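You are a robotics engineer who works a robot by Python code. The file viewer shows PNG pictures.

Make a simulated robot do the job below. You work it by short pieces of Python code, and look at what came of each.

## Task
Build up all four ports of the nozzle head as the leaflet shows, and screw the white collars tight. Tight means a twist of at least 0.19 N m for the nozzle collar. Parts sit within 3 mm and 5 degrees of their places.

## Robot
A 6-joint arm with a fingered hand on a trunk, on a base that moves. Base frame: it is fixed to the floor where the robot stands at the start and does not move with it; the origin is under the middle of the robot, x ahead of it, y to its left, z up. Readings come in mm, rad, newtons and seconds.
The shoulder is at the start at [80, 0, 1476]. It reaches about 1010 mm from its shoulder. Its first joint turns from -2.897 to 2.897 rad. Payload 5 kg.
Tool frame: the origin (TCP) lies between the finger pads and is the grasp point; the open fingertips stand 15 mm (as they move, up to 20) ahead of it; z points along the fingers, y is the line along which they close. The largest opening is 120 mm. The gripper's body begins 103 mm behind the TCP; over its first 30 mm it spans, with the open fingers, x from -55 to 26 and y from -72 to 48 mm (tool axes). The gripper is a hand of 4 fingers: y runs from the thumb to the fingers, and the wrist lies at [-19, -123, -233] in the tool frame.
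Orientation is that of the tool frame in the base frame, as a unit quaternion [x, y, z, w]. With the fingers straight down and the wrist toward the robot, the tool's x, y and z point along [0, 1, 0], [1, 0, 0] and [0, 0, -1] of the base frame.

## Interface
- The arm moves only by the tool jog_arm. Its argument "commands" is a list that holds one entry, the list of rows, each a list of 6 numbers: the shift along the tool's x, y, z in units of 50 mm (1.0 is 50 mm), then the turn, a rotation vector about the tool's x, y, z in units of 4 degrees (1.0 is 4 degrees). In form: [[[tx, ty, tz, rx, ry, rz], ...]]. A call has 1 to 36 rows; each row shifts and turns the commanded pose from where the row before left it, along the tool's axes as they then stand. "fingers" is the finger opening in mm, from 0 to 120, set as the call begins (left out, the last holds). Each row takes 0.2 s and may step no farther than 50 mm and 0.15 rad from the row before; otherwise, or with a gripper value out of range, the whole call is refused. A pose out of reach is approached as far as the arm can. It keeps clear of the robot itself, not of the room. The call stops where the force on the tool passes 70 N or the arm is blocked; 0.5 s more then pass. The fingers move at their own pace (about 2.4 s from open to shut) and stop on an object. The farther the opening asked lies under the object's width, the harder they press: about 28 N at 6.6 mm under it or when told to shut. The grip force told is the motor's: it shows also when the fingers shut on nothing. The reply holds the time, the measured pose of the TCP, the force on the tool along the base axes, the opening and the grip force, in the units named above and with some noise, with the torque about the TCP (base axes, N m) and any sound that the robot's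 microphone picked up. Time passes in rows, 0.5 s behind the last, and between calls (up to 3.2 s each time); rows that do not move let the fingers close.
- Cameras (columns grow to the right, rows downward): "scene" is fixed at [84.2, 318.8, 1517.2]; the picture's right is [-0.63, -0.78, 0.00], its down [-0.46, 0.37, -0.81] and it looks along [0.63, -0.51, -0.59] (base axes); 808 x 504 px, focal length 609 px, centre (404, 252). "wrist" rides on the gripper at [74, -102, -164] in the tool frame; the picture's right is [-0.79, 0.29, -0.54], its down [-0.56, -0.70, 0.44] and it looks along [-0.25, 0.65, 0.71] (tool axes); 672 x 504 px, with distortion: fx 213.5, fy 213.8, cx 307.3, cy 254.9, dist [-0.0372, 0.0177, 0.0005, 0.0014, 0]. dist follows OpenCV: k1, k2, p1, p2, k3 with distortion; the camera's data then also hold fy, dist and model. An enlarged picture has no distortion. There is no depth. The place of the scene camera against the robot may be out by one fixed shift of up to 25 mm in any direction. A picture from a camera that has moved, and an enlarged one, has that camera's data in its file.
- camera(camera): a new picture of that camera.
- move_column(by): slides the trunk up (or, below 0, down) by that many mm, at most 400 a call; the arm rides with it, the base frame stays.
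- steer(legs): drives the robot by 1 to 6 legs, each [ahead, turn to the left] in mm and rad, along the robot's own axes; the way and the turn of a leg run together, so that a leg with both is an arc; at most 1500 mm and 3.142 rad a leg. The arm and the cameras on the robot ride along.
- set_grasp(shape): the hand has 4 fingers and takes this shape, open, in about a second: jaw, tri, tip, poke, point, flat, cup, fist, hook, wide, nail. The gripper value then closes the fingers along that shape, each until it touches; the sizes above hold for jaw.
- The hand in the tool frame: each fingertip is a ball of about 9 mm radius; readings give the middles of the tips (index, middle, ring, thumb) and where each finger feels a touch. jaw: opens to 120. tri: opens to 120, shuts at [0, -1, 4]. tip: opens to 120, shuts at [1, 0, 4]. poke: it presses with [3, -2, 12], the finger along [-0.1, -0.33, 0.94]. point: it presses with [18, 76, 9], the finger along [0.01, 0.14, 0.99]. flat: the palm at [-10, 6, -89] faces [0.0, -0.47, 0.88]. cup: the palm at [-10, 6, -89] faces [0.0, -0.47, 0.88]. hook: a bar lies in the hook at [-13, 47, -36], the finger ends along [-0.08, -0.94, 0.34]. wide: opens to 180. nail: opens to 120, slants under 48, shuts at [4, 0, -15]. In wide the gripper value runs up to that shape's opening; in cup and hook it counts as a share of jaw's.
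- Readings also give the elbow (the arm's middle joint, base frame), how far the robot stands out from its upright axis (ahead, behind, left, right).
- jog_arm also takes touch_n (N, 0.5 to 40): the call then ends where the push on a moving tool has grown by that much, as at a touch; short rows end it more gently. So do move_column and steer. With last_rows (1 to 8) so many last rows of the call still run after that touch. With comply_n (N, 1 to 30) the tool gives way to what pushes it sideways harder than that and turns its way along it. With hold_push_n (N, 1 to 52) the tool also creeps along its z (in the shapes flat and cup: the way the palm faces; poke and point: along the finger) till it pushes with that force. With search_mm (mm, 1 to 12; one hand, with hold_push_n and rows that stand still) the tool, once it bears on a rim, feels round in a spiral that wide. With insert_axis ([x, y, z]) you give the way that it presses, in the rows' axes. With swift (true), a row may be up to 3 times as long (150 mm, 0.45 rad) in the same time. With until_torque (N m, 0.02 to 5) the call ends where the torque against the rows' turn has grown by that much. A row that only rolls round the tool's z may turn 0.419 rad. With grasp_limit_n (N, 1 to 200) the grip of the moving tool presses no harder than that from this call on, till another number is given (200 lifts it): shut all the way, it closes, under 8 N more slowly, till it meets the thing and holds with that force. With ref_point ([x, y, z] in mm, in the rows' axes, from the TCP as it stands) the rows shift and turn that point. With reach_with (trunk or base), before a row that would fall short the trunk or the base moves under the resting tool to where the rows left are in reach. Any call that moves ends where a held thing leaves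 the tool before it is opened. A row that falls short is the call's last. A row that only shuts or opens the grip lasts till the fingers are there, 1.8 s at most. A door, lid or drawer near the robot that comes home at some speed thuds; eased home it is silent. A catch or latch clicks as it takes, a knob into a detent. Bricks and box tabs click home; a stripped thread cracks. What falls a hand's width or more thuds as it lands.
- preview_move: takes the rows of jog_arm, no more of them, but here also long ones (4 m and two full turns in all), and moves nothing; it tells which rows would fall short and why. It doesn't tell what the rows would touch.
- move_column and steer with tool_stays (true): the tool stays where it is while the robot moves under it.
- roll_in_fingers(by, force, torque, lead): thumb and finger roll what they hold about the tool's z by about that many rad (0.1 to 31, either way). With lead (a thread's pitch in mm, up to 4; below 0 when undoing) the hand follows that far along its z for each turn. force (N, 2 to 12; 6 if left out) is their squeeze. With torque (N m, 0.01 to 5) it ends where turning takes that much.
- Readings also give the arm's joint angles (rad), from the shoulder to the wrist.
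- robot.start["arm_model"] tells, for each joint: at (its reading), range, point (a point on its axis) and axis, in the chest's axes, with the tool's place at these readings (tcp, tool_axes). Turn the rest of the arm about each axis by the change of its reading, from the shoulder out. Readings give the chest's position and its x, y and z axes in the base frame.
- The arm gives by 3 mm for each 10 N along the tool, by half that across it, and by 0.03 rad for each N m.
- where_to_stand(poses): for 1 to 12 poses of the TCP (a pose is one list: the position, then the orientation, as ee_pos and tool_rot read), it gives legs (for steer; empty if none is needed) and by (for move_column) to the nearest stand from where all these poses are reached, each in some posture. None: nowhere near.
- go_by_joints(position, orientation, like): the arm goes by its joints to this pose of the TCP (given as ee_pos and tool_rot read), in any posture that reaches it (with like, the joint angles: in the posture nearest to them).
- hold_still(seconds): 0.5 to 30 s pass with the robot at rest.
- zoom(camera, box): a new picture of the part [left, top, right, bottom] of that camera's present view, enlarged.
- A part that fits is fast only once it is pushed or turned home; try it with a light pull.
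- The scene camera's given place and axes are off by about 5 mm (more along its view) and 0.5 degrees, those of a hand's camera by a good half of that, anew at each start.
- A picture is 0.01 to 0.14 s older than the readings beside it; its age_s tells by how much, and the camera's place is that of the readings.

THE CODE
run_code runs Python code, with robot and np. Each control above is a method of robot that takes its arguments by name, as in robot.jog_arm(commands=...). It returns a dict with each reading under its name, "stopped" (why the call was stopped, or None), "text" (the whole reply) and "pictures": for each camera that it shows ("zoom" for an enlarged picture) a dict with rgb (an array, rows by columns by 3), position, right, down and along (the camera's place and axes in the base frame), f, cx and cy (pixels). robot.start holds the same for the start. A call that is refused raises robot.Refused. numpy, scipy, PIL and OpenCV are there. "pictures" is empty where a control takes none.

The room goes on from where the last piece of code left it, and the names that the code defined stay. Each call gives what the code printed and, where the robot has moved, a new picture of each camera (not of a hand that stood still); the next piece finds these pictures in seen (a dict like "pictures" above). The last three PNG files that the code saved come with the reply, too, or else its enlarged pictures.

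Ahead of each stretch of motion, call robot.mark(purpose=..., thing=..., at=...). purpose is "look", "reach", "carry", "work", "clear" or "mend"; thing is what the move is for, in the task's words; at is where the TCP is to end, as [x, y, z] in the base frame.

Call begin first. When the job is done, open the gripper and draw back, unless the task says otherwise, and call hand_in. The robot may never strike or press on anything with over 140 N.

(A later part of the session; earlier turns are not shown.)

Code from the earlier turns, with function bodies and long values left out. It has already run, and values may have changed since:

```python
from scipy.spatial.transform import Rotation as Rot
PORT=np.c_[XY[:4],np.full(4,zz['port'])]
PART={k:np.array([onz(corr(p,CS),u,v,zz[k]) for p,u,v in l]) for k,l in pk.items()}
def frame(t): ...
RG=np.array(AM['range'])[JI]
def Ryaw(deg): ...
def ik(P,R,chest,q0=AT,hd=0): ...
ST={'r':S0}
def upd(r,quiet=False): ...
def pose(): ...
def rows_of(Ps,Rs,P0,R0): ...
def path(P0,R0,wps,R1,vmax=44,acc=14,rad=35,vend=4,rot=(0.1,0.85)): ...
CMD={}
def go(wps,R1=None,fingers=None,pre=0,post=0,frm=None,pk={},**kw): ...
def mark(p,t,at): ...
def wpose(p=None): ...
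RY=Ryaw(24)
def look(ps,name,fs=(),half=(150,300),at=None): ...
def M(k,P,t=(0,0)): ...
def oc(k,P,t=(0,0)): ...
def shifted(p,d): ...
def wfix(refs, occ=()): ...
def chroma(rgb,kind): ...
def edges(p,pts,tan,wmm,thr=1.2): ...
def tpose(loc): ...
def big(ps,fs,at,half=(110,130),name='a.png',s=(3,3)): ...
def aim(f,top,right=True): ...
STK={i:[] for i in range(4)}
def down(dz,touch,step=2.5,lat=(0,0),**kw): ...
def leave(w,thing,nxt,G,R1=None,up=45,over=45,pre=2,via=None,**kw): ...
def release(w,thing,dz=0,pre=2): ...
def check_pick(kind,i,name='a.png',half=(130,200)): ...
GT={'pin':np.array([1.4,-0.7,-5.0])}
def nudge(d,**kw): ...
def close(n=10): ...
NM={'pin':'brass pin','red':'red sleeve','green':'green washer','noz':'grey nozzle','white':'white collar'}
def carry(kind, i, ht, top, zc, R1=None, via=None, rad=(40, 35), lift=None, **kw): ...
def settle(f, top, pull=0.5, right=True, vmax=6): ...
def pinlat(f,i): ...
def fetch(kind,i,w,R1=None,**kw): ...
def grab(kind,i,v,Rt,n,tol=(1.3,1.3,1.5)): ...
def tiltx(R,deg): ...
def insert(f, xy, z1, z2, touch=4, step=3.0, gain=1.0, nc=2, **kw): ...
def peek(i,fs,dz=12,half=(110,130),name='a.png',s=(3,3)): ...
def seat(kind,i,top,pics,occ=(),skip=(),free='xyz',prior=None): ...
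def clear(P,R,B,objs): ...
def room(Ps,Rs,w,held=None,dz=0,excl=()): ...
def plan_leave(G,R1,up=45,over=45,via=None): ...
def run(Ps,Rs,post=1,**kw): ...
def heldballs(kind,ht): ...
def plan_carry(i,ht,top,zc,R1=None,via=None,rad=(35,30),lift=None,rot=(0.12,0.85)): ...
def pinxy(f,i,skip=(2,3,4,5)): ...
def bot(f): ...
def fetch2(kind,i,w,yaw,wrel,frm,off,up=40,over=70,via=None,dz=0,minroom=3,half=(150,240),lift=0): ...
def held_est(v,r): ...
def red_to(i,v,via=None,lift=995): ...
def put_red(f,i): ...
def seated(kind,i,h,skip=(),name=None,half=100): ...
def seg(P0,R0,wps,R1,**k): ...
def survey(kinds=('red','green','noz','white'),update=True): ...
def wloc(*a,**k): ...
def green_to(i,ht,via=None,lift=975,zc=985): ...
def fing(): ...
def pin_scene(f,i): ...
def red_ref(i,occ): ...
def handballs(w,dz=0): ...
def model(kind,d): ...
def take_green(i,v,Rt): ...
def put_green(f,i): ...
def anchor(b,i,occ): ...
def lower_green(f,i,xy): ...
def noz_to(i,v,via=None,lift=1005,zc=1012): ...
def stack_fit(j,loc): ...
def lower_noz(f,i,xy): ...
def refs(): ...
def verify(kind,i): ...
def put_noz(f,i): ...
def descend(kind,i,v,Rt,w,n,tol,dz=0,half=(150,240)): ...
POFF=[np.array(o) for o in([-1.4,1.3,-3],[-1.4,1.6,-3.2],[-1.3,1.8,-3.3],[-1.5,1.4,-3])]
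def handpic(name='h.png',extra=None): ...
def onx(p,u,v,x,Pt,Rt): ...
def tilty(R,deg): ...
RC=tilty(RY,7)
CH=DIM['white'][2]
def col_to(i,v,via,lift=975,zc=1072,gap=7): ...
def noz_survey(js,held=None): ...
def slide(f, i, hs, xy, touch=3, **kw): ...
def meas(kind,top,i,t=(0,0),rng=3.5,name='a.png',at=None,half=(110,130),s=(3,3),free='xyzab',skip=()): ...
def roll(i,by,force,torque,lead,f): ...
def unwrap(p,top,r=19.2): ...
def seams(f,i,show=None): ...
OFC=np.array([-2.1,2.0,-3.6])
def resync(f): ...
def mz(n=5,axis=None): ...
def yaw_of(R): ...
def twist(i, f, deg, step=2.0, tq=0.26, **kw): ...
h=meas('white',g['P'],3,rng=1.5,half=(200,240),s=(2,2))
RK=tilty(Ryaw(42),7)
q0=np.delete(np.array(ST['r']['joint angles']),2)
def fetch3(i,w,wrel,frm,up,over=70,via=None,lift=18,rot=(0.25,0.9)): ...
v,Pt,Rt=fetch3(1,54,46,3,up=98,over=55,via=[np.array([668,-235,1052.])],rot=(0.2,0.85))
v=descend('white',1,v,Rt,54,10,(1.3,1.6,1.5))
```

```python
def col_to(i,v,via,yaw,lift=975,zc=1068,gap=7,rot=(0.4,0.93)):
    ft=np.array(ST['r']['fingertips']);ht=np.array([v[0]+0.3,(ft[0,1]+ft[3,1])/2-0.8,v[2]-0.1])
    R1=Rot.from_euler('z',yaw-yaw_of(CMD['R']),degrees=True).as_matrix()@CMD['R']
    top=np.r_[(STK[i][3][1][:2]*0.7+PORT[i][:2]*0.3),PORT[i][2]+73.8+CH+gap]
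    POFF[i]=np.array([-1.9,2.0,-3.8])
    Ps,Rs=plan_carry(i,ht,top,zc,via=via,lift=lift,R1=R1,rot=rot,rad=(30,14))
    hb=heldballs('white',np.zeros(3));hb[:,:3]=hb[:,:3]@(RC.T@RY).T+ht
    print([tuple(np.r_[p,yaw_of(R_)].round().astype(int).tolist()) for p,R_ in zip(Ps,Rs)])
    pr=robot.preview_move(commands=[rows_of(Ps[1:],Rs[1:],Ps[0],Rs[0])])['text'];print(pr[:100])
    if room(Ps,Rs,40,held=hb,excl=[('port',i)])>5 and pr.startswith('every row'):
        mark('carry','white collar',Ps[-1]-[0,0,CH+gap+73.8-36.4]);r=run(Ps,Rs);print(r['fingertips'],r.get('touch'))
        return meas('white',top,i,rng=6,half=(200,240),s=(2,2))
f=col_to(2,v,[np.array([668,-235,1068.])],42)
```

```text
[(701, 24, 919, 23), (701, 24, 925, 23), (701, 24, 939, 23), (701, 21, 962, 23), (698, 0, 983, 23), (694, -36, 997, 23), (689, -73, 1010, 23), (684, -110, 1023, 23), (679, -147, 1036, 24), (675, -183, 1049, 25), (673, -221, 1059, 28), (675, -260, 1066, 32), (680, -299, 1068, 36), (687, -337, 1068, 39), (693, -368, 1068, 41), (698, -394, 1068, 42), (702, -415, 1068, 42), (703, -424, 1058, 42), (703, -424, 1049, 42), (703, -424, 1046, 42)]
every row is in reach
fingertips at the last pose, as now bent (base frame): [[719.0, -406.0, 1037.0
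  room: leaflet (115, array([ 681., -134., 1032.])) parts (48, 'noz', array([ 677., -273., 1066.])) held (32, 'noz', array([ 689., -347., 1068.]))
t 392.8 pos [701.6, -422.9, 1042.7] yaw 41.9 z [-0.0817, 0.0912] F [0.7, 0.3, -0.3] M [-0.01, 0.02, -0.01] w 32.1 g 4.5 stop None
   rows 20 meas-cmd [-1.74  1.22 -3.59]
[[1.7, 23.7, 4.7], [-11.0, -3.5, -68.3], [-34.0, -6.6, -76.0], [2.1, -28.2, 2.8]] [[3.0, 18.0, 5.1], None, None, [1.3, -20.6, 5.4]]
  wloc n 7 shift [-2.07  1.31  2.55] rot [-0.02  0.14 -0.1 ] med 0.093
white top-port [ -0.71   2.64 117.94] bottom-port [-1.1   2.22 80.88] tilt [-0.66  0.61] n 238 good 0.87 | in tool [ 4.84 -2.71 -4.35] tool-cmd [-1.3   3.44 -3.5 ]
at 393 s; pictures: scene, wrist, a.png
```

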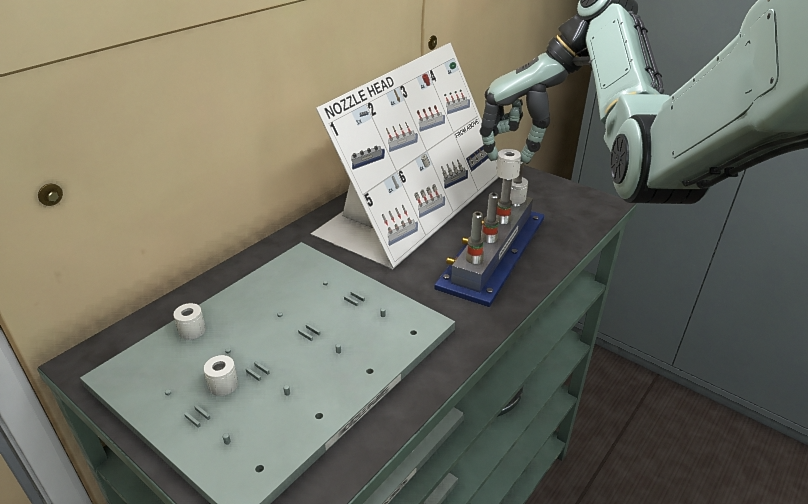

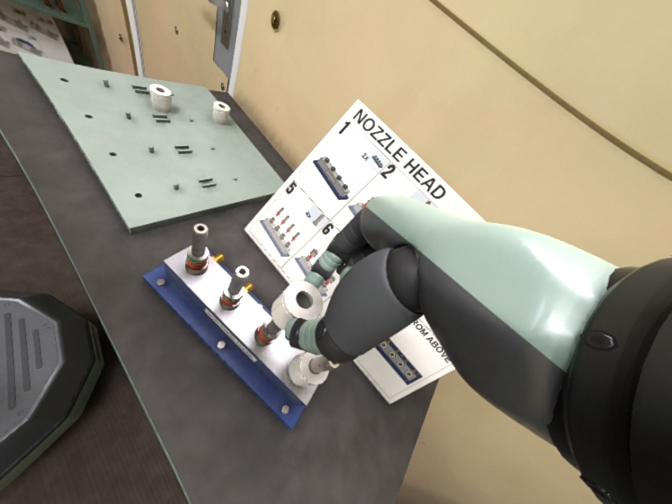

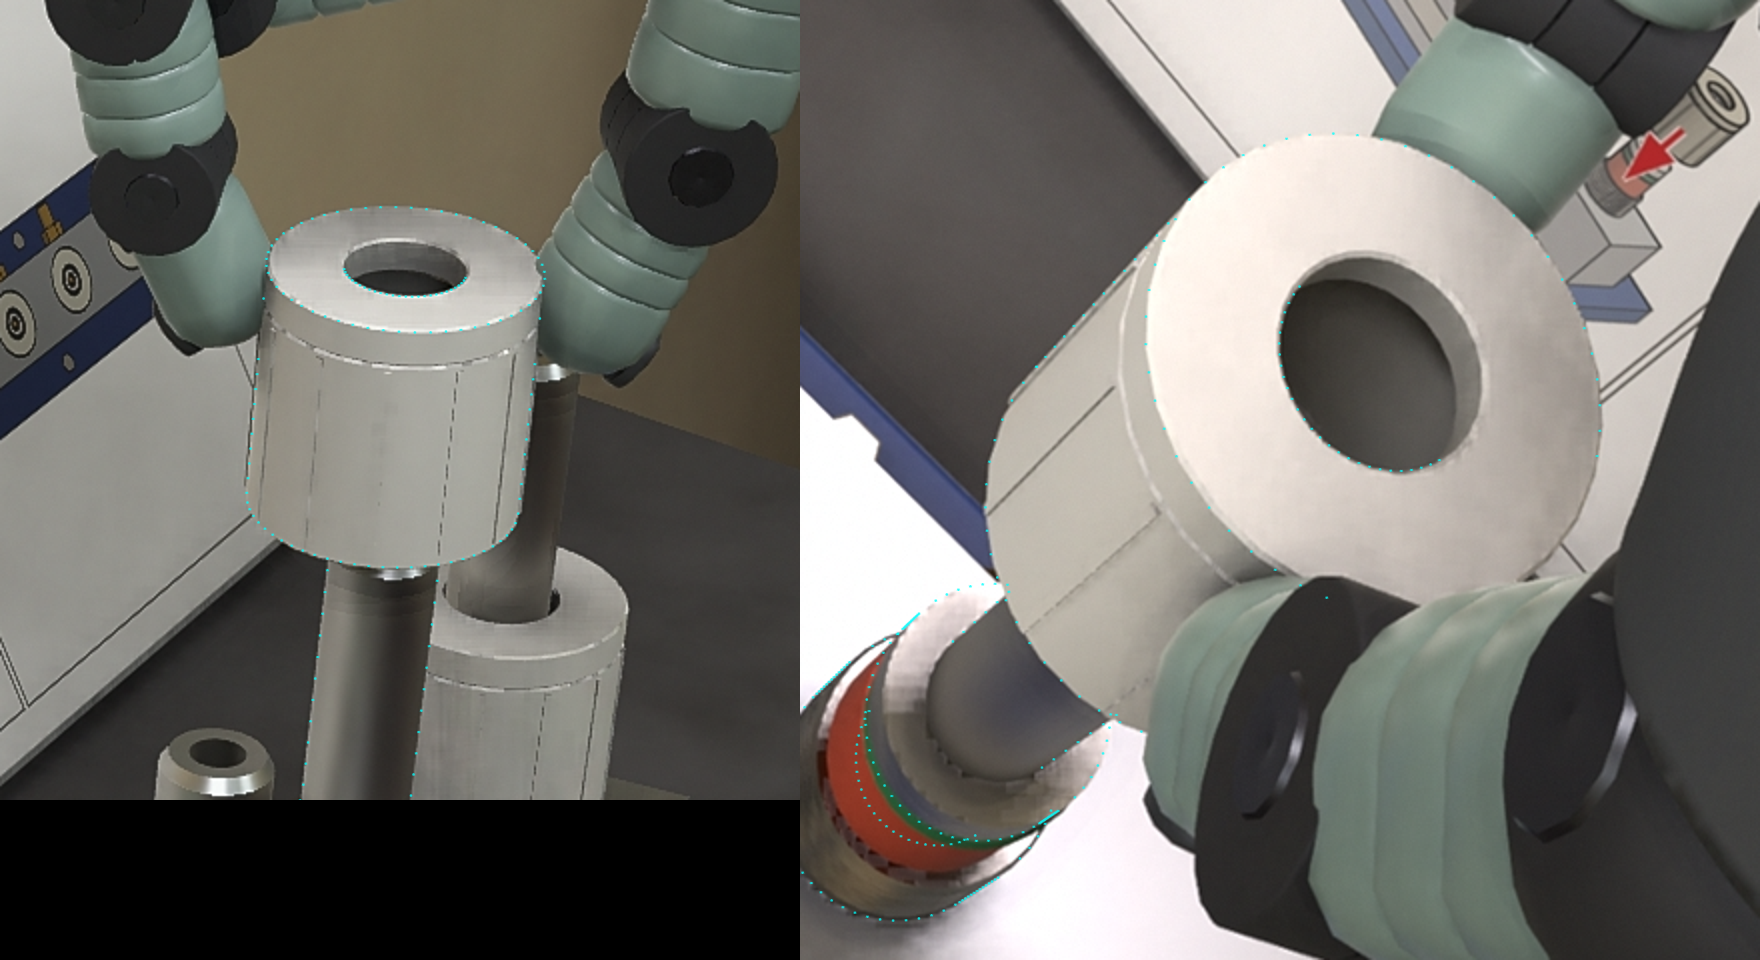

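```python
def over_noz(f,i):
    xy=(STK[i][3][1]*0.7+PORT[i]*0.3)[:2];top=np.r_[xy,PORT[i][2]+83]
    Pn,Rn=aim(f,top);Pn=Pn+0.4*(f['Pt']-CMD['P']-np.array([-1.9,2.0,-3.5]))*[1,1,0]
    r=go([np.r_[Pn[:2],CMD['P'][2]-10],Pn],Rn,pk=dict(acc=7,vmax=14,rad=6,vend=3,rot=(0,0.6)))
    g=meas('white',top,i,rng=3,half=(200,240),s=(2,2));print('   off nozzle',(g['P']-STK[i][3][1])[:2],r['gripper_force']);return g
f=over_noz(f,2)
```

```text
t 394.1 pos [702.9, -424.0, 1006.5] yaw 42.0 z [-0.0678, 0.0979] F [0.5, 0.4, -0.2] M [0.03, 0.01, -0.01] w 32.1 g 4.7 stop None
   rows 5 meas-cmd [-0.64  1.98 -4.86] [-0.19  0.16 -0.05]
  wloc n 6 shift [-1.82  2.31  0.68] rot [-0.08  0.16 -0.09] med 0.079
white top-port [-0.51  1.83 82.84] bottom-port [-0.26  1.69 45.77] tilt [-0.21 -0.38] n 235 good 0.90 | in tool [ 4.93 -2.83 -4.64] tool-cmd [-1.1   4.56 -3.9 ]
   off nozzle [0.57 1.55] 4.7
at 394 s; pictures: scene, wrist, a.png
```

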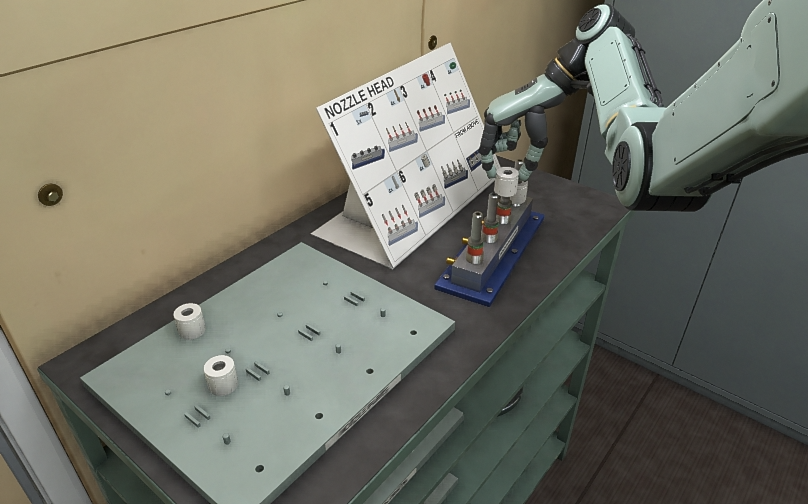

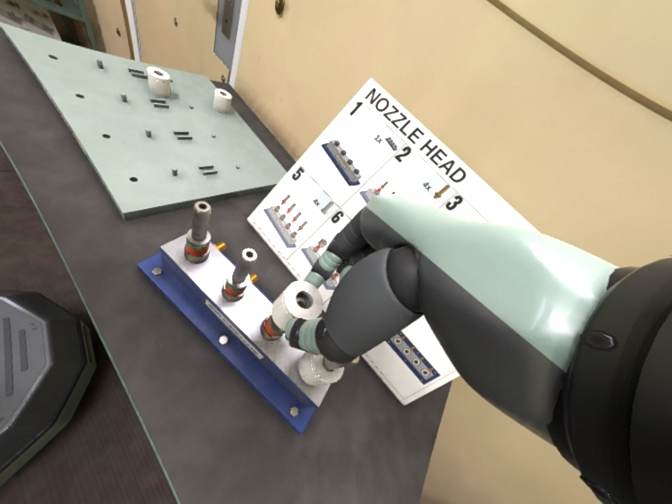

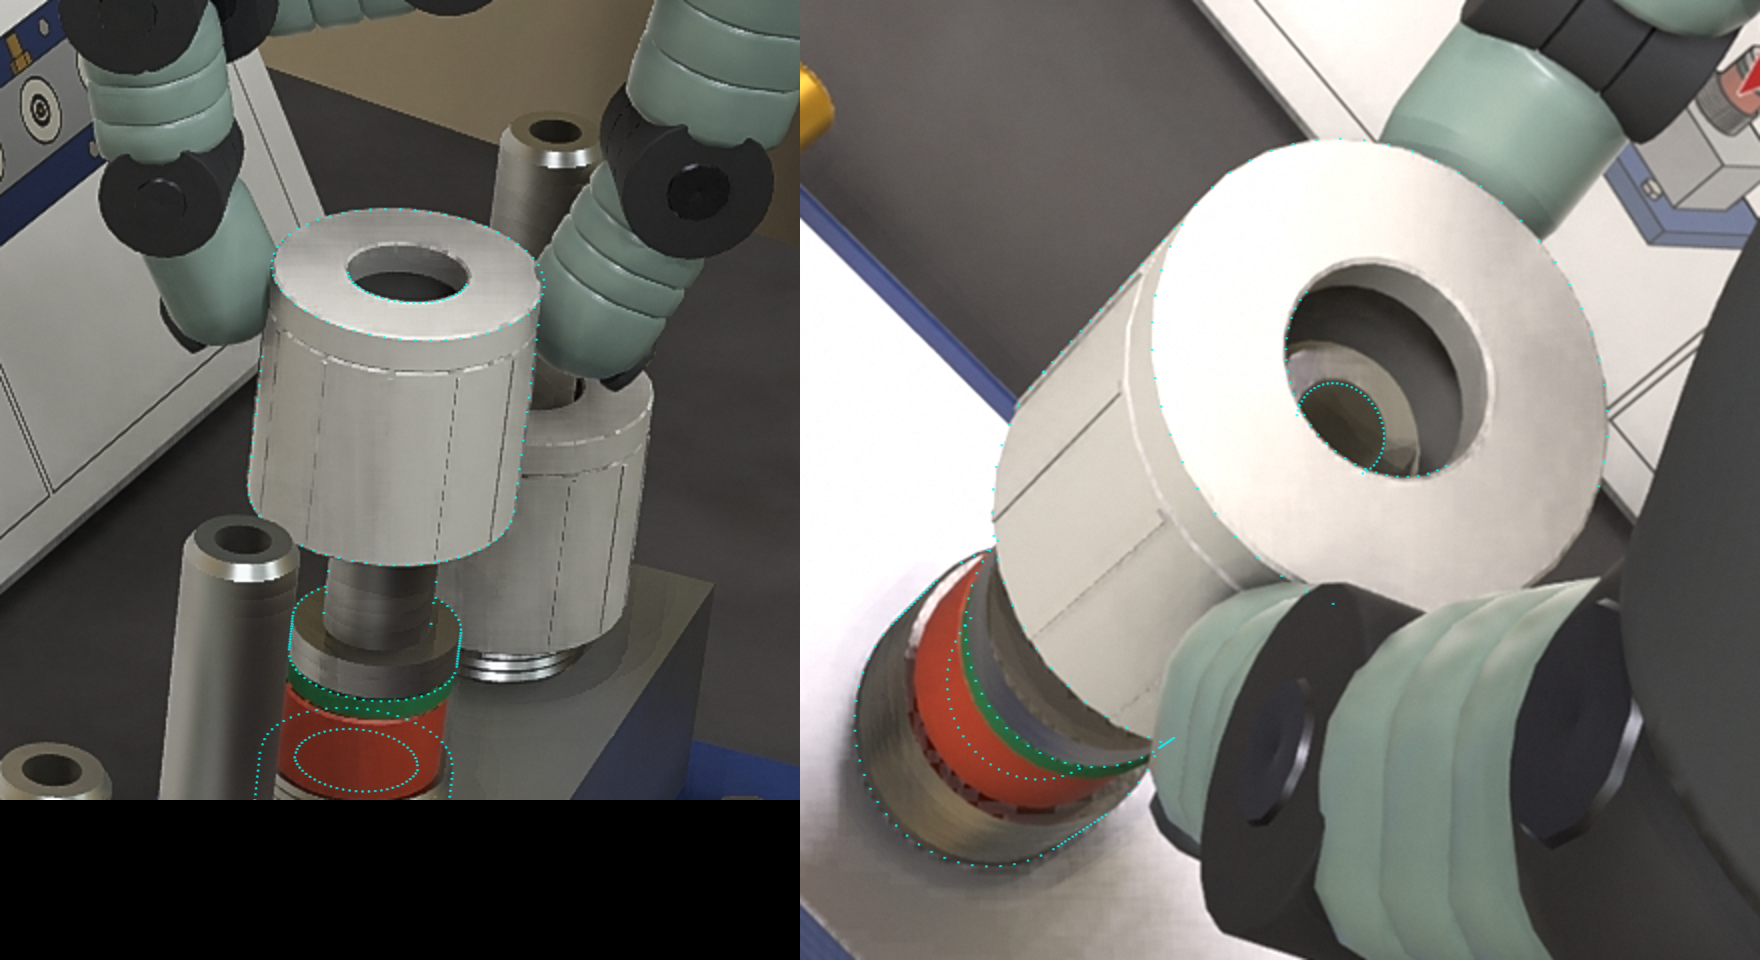

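```python
def down_stack(f,i):
    hs=[82,80,77.5,74,70,65,60,55,50,45,42,39.5];n0=(STK[i][3][1]*0.75+PORT[i]*0.25)[:2];n1=PORT[i][:2]
    xy=[n0+(n1-n0)*np.clip((70-h_)/25,0,1) for h_ in hs]
    return slide(f,i,hs,np.array(xy),touch=2.5)
f=down_stack(f,2)
```

```text
t 396.8 pos [704.1, -427.0, 964.2] yaw 41.9 z [-0.0688, 0.1006] F [0.3, 0.4, 0.3] M [0.01, 0.0, -0.01] w 33.7 g 4.1 stop None
  wloc n 4 shift [-1.82  1.9  -0.2 ] rot [-0.05  0.2  -0.02] med 0.083
white top-port [ 0.41 -2.52 39.71] bottom-port [ 0.88 -1.77  2.65] tilt [ 1.17 -0.72] n 179 good 0.84 | in tool [ 4.44 -3.38 -4.73] tool-cmd [-0.61  2.76 -3.71]
[[1.7, 23.7, 4.7], [-10.9, -3.6, -66.8], [-33.1, -5.4, -74.4], [-0.7, -29.0, 3.0]] [[3.3, 16.9, 5.0], None, None, [1.4, -20.9, 3.2]] [0.3, 0.4, 0.3]
at 397 s; pictures: scene, wrist, a.png
```

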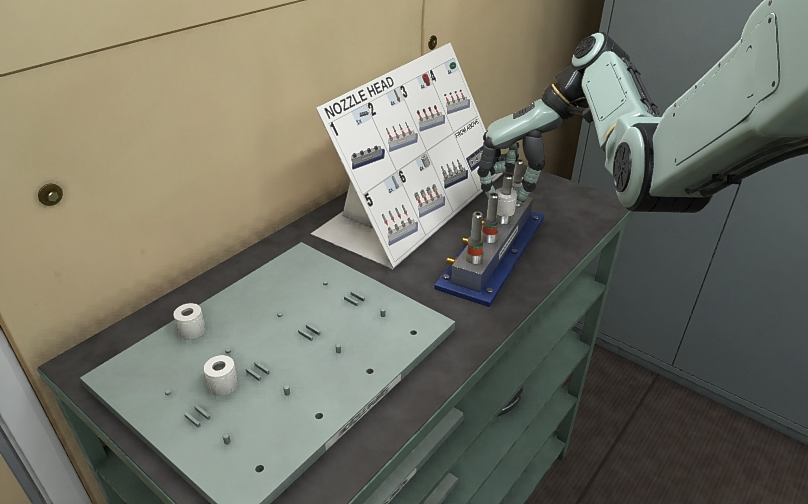

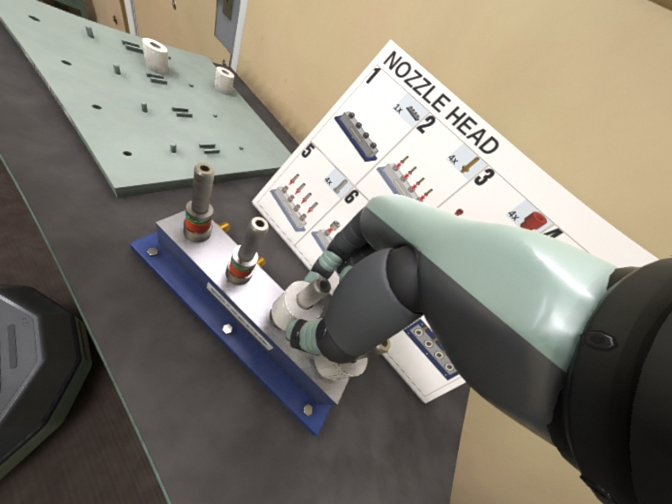

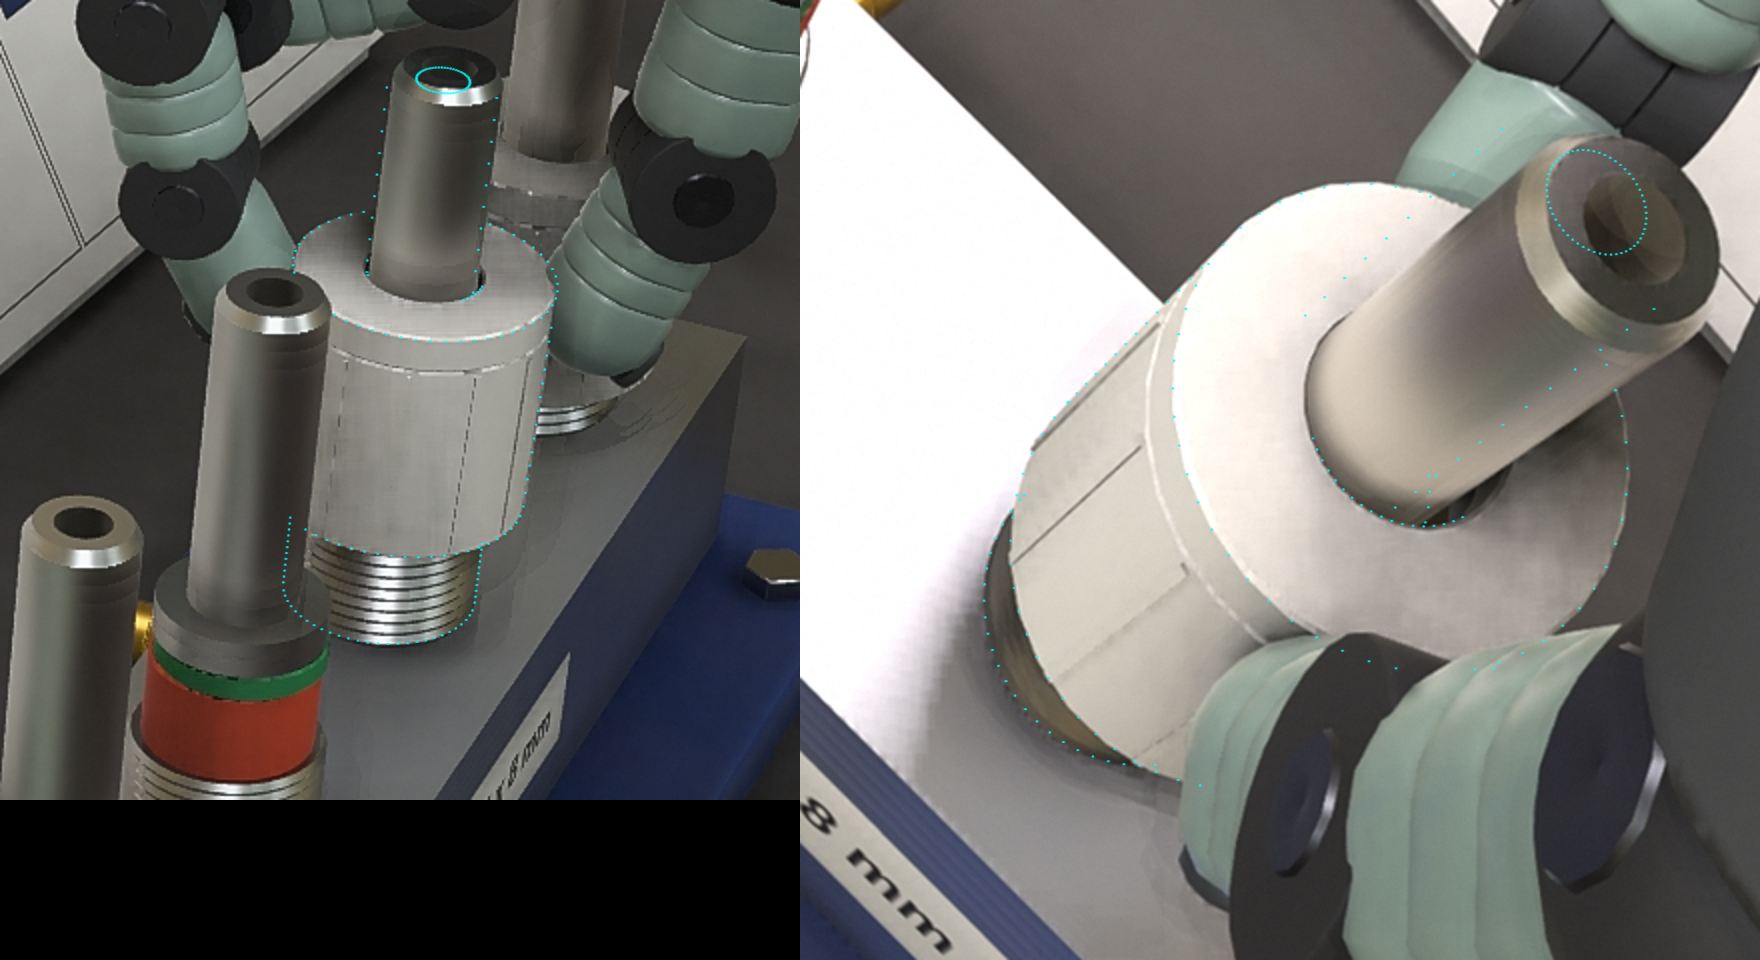

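```python
def centre(f,i,h,gain=0.7):
    g=dict(f);g['t']=np.array(f['t'])*gain;rest=frame(np.array(f['t'])*(1-gain))@[0,0,CH*0.7]
    top=np.r_[PORT[i][:2]+rest[:2],PORT[i][2]+h];Pn,Rn=aim(g,top)
    go([Pn],Rn,pk=dict(acc=2,vmax=2,vend=1.5,rot=(0,1)))
    return meas('white',top,i,rng=2.5,half=(200,240),s=(2,2))
f=centre(f,2,38.6)
```

```text
t 397.5 pos [702.4, -423.7, 962.9] yaw 41.9 z [-0.0744, 0.0879] F [0.2, -0.9, -0.7] M [-0.01, 0.0, -0.02] w 33.8 g 4.8 stop None
   rows 2 meas-cmd [-1.13  1.76 -4.01] [ 0.04  0.05 -0.11]
  wloc n 6 shift [-0.11  1.64  0.67] rot [ 0.07  0.09 -0.03] med 0.117
white top-port [-0.69  1.26 38.6 ] bottom-port [-0.27  1.12  1.54] tilt [-0.23 -0.65] n 203 good 0.91 | in tool [ 5.02 -3.35 -4.94] tool-cmd [-0.87  3.74 -4.02]
at 398 s; pictures: scene, wrist, a.png
```

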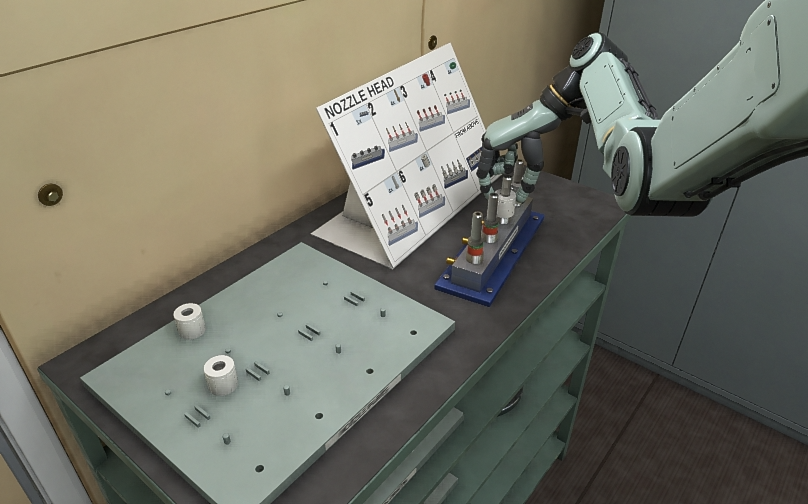

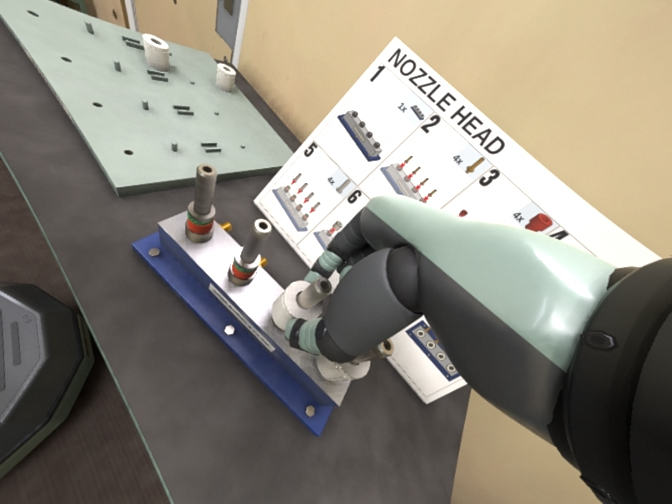

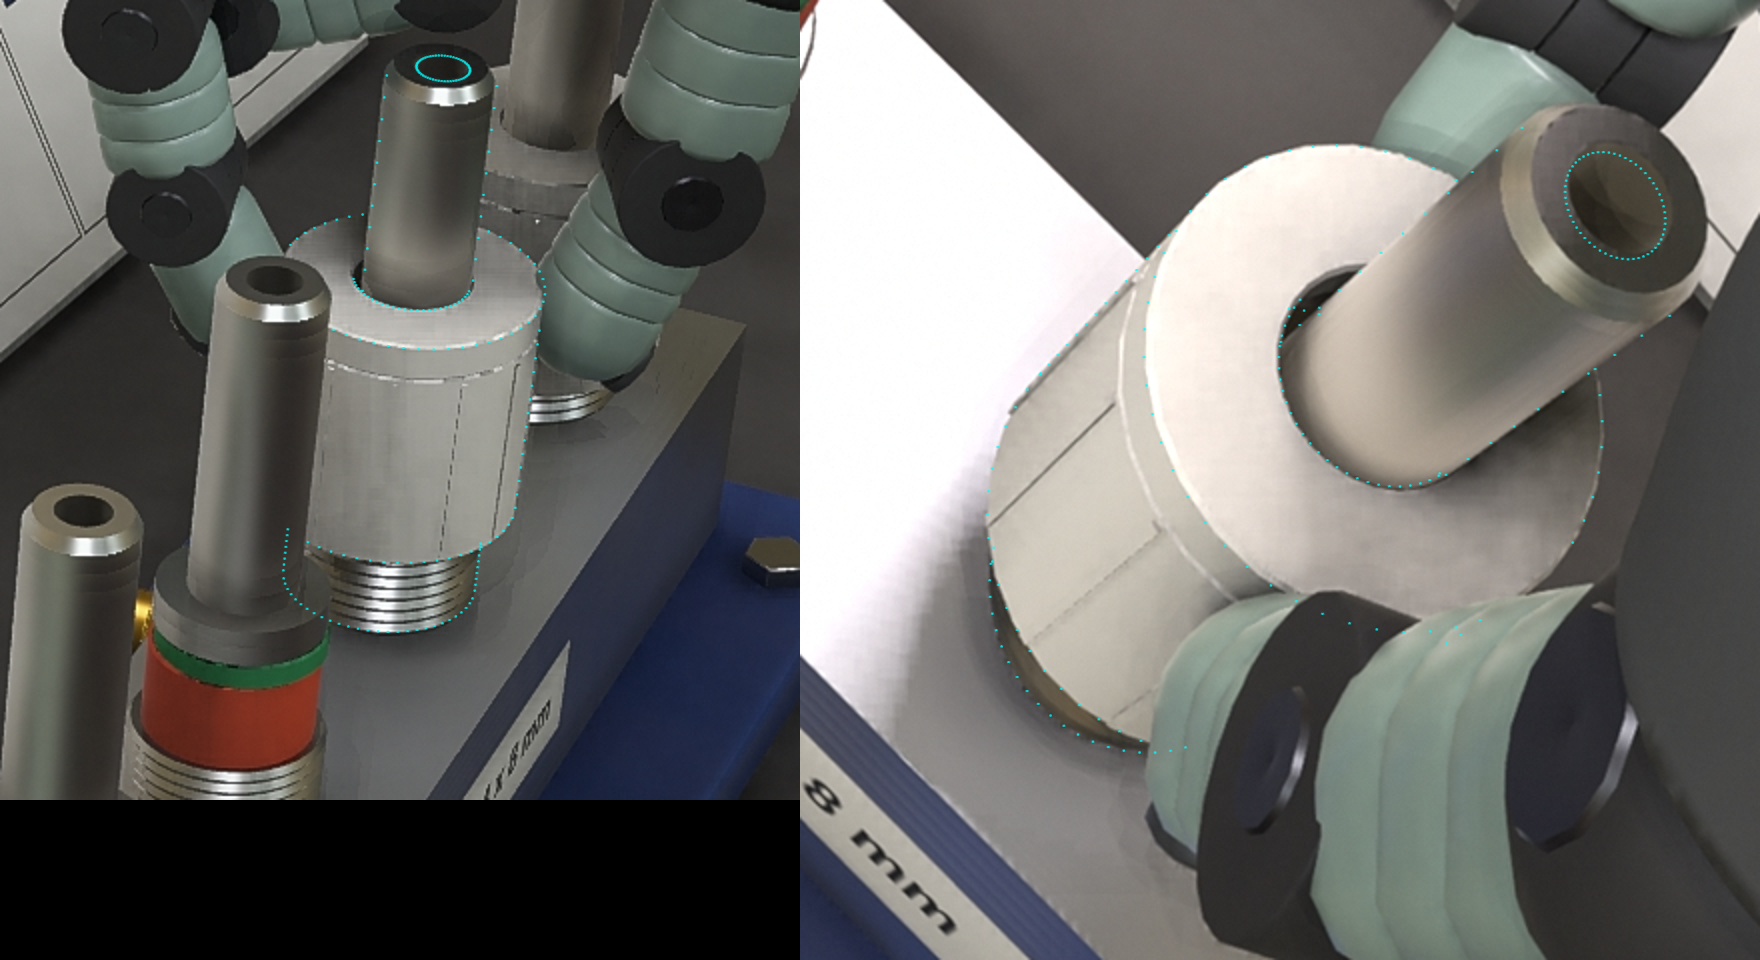

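```python
def to_thread(f,i,gain=0.7):
    e=(0.7*bot(f)+0.3*f['P']-PORT[i])[:2];h0=f['P'][2]-PORT[i][2]
    return slide(f,i,np.arange(h0-0.4,33.4,-0.8),f['P'][:2]-gain*e,touch=2.5)
f=to_thread(f,2)
```

```text
t 399.3 pos [702.3, -424.5, 961.0] yaw 41.9 z [-0.0744, 0.0879] F [0.3, -1.0, 1.2] M [-0.01, -0.03, -0.03] w 32.2 g 6.7 stop stopped in row 6: the force on the tool changed by as much as was asked; the commanded pose now lies on the row's line, as far along as the tool got
clock: 399.3
ee_pos: [702.3, -424.5, 961.0]
tool_rot: [0.407, 0.912, 0.025, -0.052]
contact_force: [0.3, -1.0, 1.2]
moment: [-0.01, -0.03, -0.03]
width: 32.2
gripper_force: 6.7
shape: tip
fingertips: [[1.7, 23.7, 4.7], [-11.0, -3.6, -68.7], [-33.4, -4.9, -76.8], [0.1, -28.6, 3.0]]
touch: [[3.1, 18.2, 5.3], -, -, [1.8, -20.2, 4.8]]
joint angles: [0.763, 0.665, 0.0, 1.049, 0.663, -1.695, -1.307]
elbow: [381.1, -320.8, 1179.1]
joints allow a turn about the tool's z of: [3.316, -0.524]
trunk travel left (down, up): [-755.0, 85.0]
robot x, y, heading: [88.1, -140.0, 0.061]
stands out: [673.0, 296.0, 338.0, 498.0]
chest position: [86.9, -142.2, 1475.0]
chest axes: [[0.9983, 0.0579, 0.0], [-0.0579, 0.9983, 0.0002], [0.0, -0.0002, 1.0]]
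stopped in row 6: the force on the tool changed by as much as was asked; the commanded pose now lies on the row's line, as far along as the tool got
  wloc n 4 shift [-1.77  1.91  0.39] rot [-0.19  0.34 -0.05] med 0.084
white top-port [-0.23  0.14 36.36] bottom-port [-0.23  0.03 -0.71] tilt [-0.16  0.01] n 200 good 0.87 | in tool [ 4.83 -3.02 -4.68] tool-cmd [-1.05  3.29 -0.78]
[[1.7, 23.7, 4.7], [-11.0, -3.6, -68.7], [-33.4, -4.9, -76.8], [0.1, -28.6, 3.0]] [[3.1, 18.2, 5.3], None, None, [1.8, -20.2, 4.8]] [0.3, -1.0, 1.2]
at 399 s; pictures: scene, wrist, a.png
```

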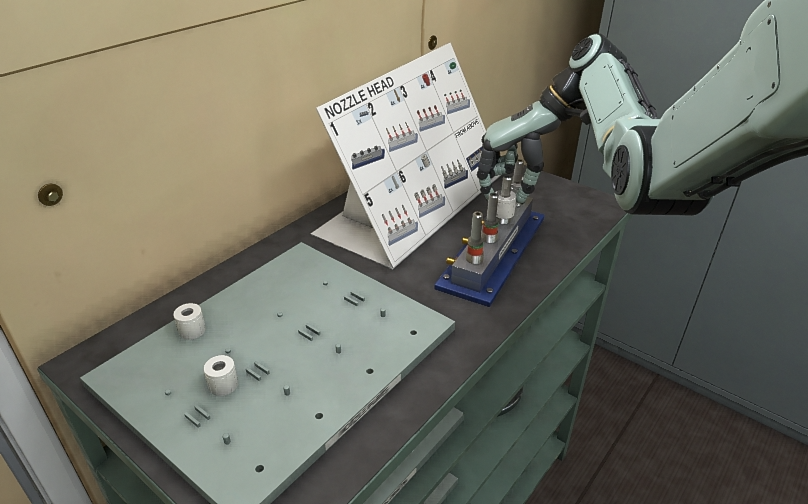

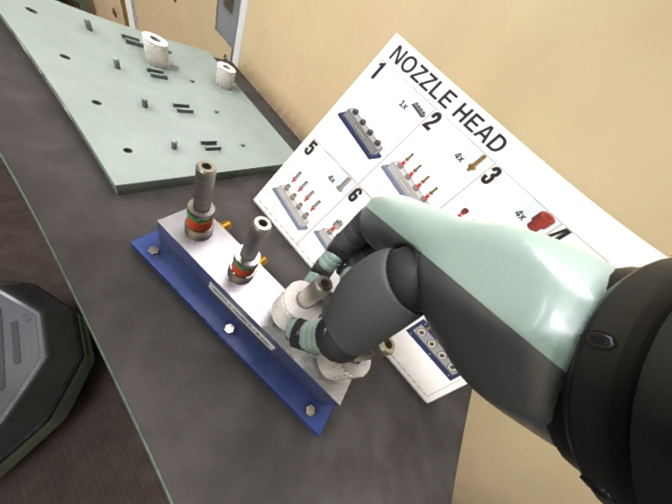

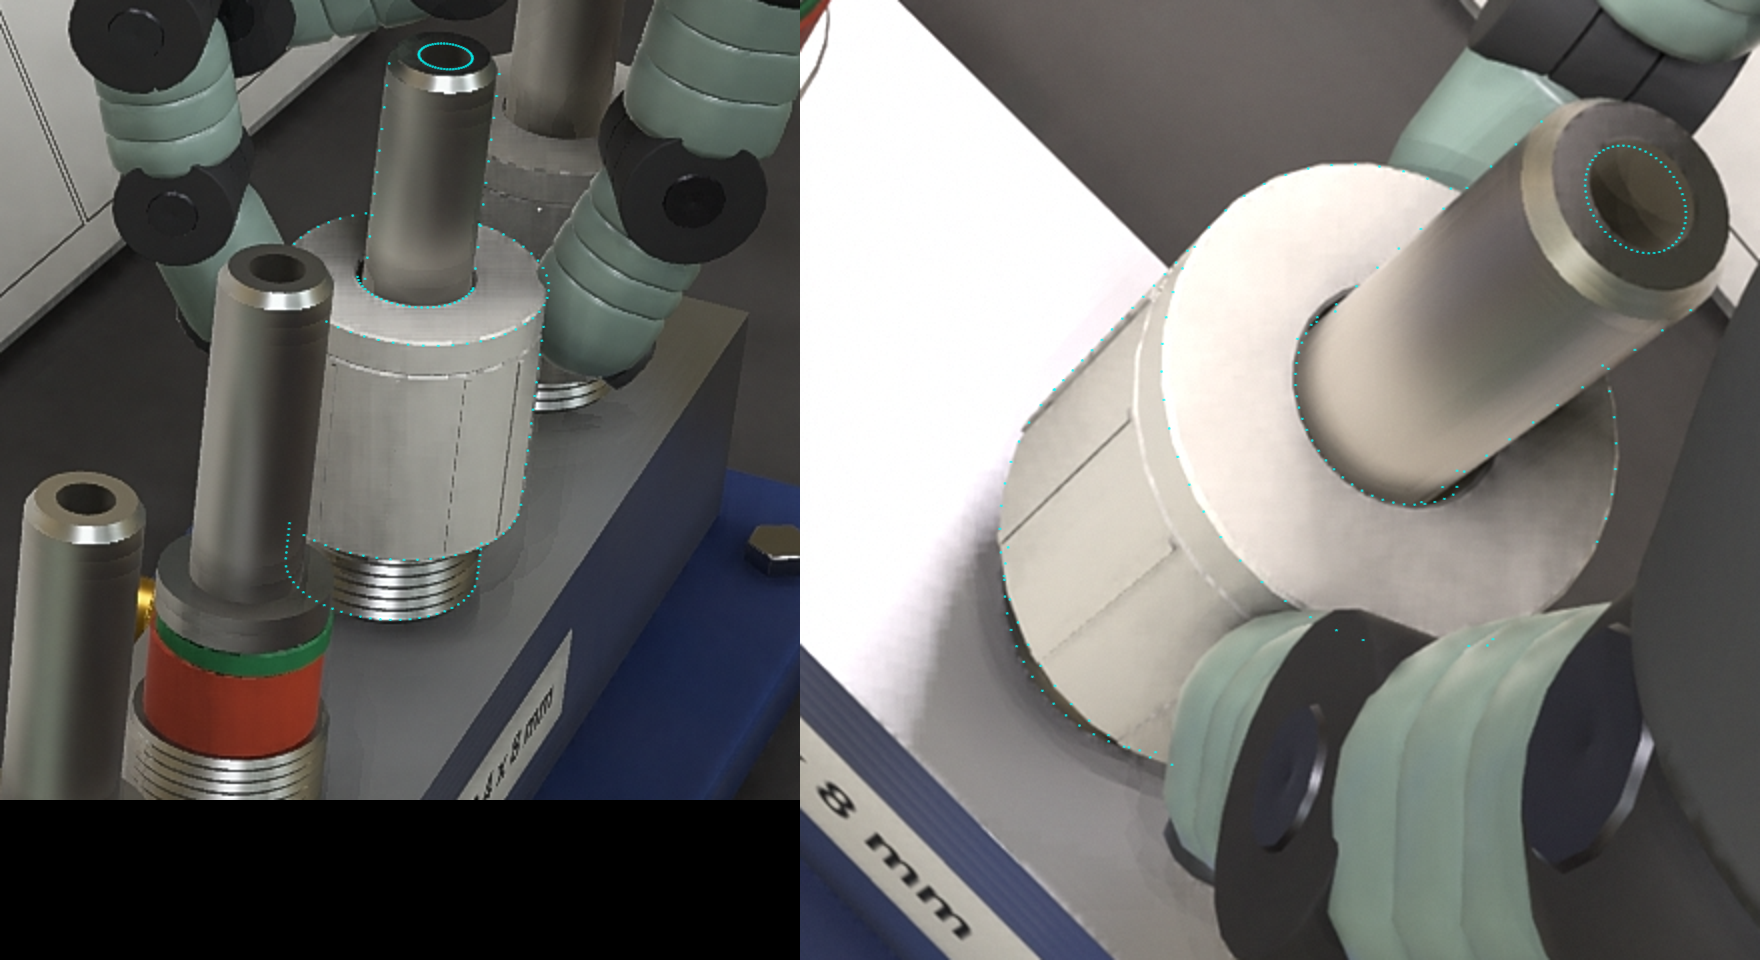

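```python
def roll(i,by,force,torque,lead,f):
    z0=pose()[0].copy();mark('work','white collar',z0+[0,0,-lead*by/6.283]);kw={} if torque is None else dict(torque=torque)
    r=upd(robot.roll_in_fingers(by=by,force=force,lead=lead,**kw));print([l for l in r['text'].split('\n') if not l.startswith(('chest','elbow','trunk','robot x','stands','joint','tool_rot'))])
    g=meas('white',np.r_[PORT[i][:2],max(f['P'][2]-0.45*r.get('fingers rolled',by),PORT[i][2]+30.4)],i,rng=2.5,half=(200,240),s=(2,2));print('collar moved',g['P']-f['P'],'tool moved (seen)',g['Pt']-f['Pt'])
    seams(g,i);return g
seams(f,2)
f=roll(2,11.5,6,None,3.2,f)
```

```text
seams [[(92.2, 15), (99.2, 3), (157.8, 26), (189.0, 21)], [(127.5, 7), (159.5, 46), (190.5, 11), (218.8, 2)]]
t 435.3 pos [703.0, -424.1, 954.4] yaw 41.9 z [-0.0753, 0.086] F [-0.2, 0.6, 0.0] M [-0.03, -0.02, 0.0] w 36.9 g 0.0 stop None
['clock: 435.3', 'ee_pos: [703.0, -424.1, 954.4]', 'contact_force: [-0.2, 0.6, 0.0]', 'moment: [-0.03, -0.02, 0.0]', 'width: 36.9', 'gripper_force: 0.0', 'shape: tip', 'fingertips: [[10.1, 27.9, 4.9], [-11.5, -3.0, -60.1], [-33.4, -6.5, -70.2], [-9.9, -29.8, 3.9]]', 'fingers rolled: 11.502', 'strokes: 18']
  wloc n 5 shift [-1.01  3.11 -0.08] rot [ 0.03  0.1  -0.14] med 0.108
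white top-port [-0.35  0.33 31.4 ] bottom-port [-0.28  0.32 -5.67] tilt [-0.03 -0.11] n 217 good 0.82 | in tool [ 3.58 -3.97 -6.41] tool-cmd [ -1.43   5.22 -10.56]
collar moved [-0.13  0.2  -4.96] tool moved (seen) [-0.38  1.92 -6.54]
  seams [[(92.5, 13), (158.5, 28), (189.5, 22)], [(128.2, 10), (160.5, 45), (191.5, 6), (218.8, 7), (237.5, 4)]]
at 435 s; pictures: scene, wrist, a.png
```

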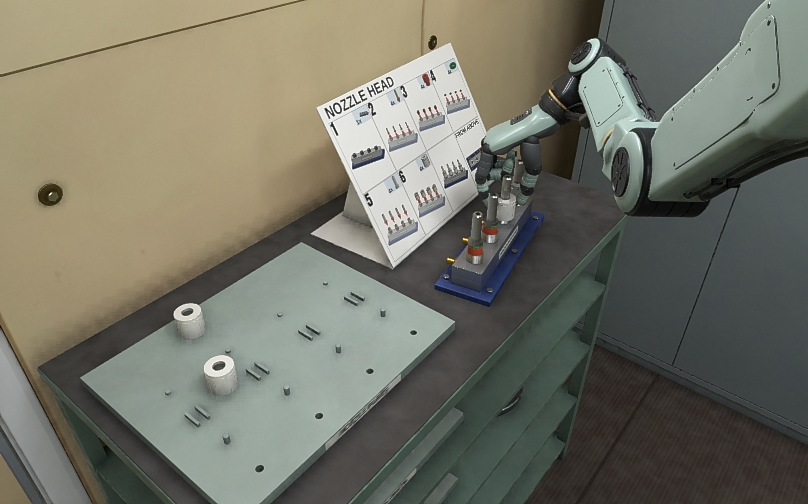

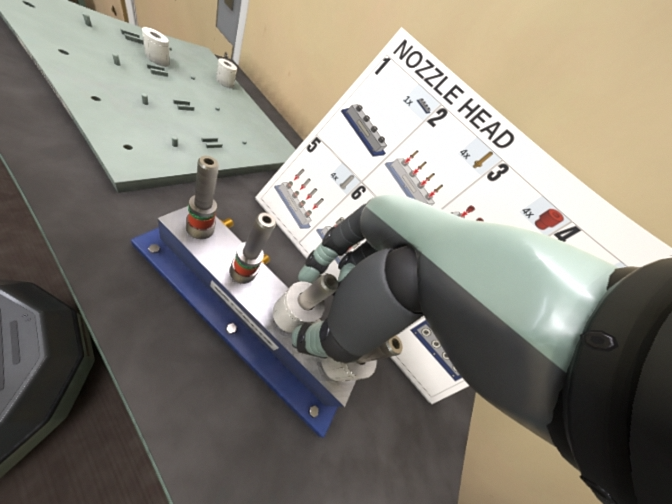

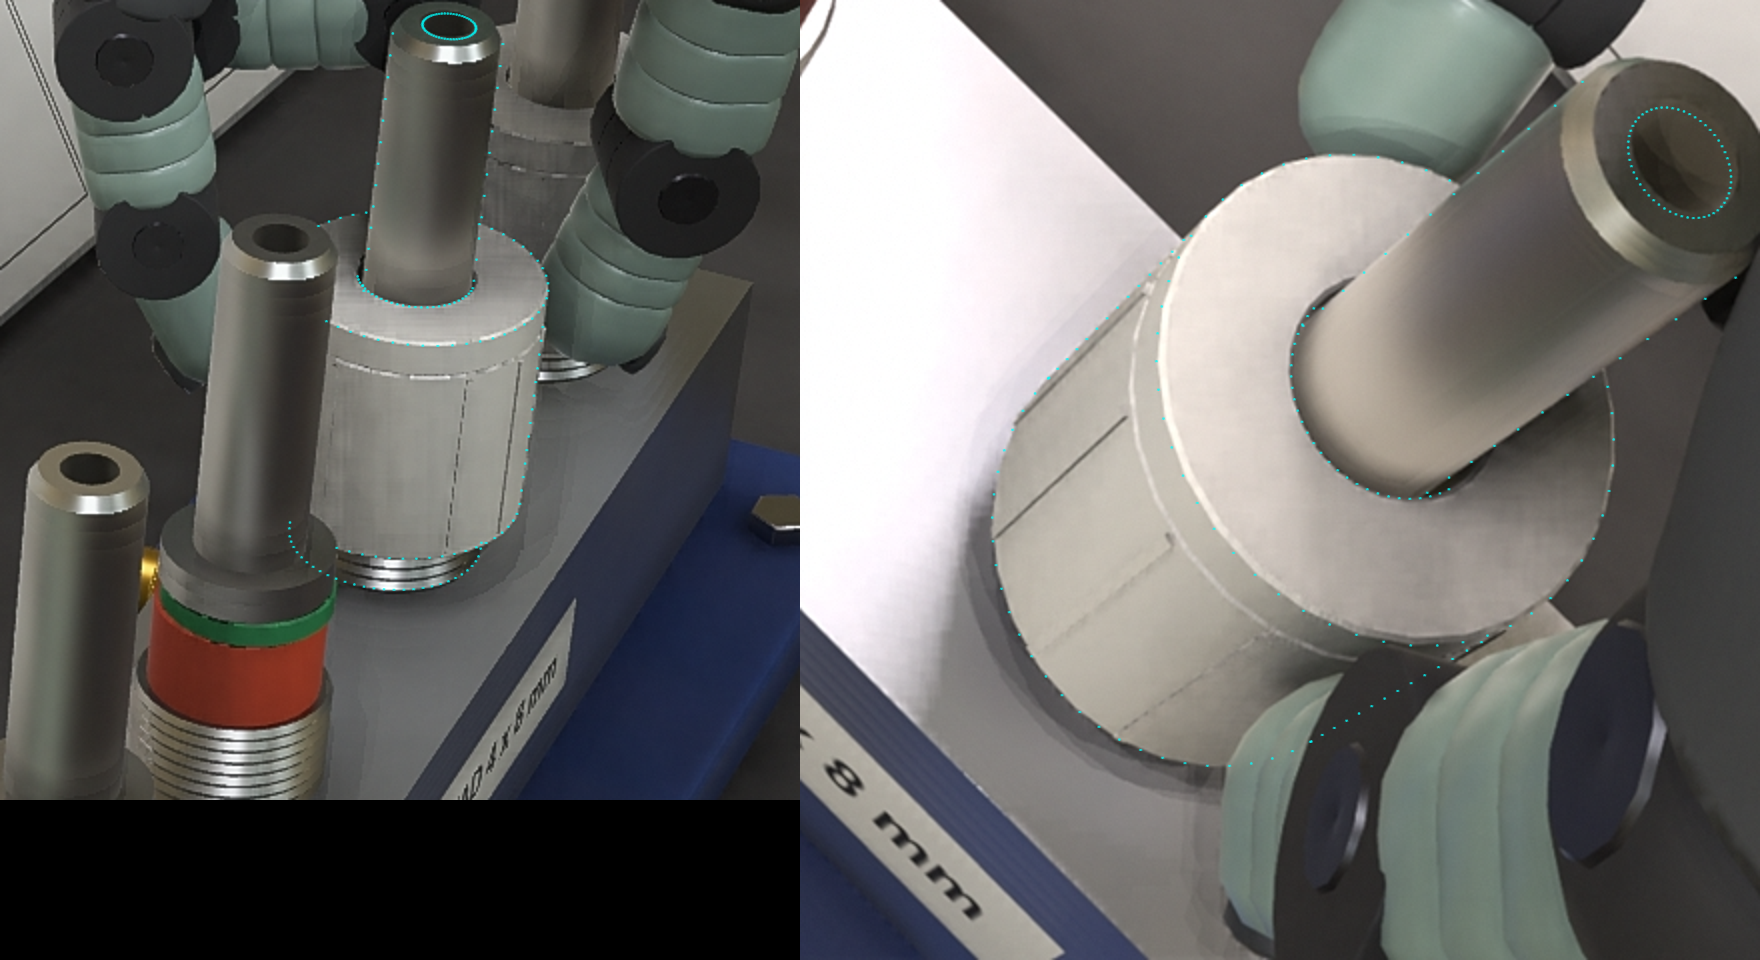

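```python
f=roll(2,2.5,10,None,1.5,f)
```

```text
t 448.4 pos [703.1, -424.2, 954.4] yaw 42.1 z [-0.0738, 0.0895] F [1.2, 0.9, 0.3] M [0.0, 0.01, -0.02] w 37.9 g 0.1 stop it turns too hard, or the strokes slip, at about 0.33 N m
['clock: 448.4', 'ee_pos: [703.1, -424.2, 954.4]', 'contact_force: [1.2, 0.9, 0.3]', 'mean force: [-0.13, -1.87, -0.02]', 'moment: [0.0, 0.01, -0.02]', 'width: 37.9', 'gripper_force: 0.1', 'shape: tip', 'fingertips: [[8.5, 26.8, 4.6], [-11.7, -3.0, -60.2], [-33.3, -6.9, -69.6], [-10.0, -29.1, 3.9]]', 'fingers rolled: 2.321', 'strokes: 5', 'stopped: it turns too hard, or the strokes slip, at about 0.33 N m']
  wloc n 4 shift [-2.09  2.01  0.62] rot [-0.18  0.15 -0.03] med 0.103
white top-port [-0.37  0.18 30.5 ] bottom-port [-0.39  0.13 -6.57] tilt [-0.08  0.04] n 213 good 0.83 | in tool [ 3.38 -3.66 -5.23] tool-cmd [ -1.71   4.91 -10.27]
collar moved [-0.01 -0.15 -0.9 ] tool moved (seen) [-0.29 -0.31  0.29]
  seams [[(92.2, 13), (105.5, 3), (163.8, 29), (194.8, 16)], [(134.2, 20), (165.8, 42), (197.0, 7)]]
at 448 s; pictures: scene, wrist, a.png
```

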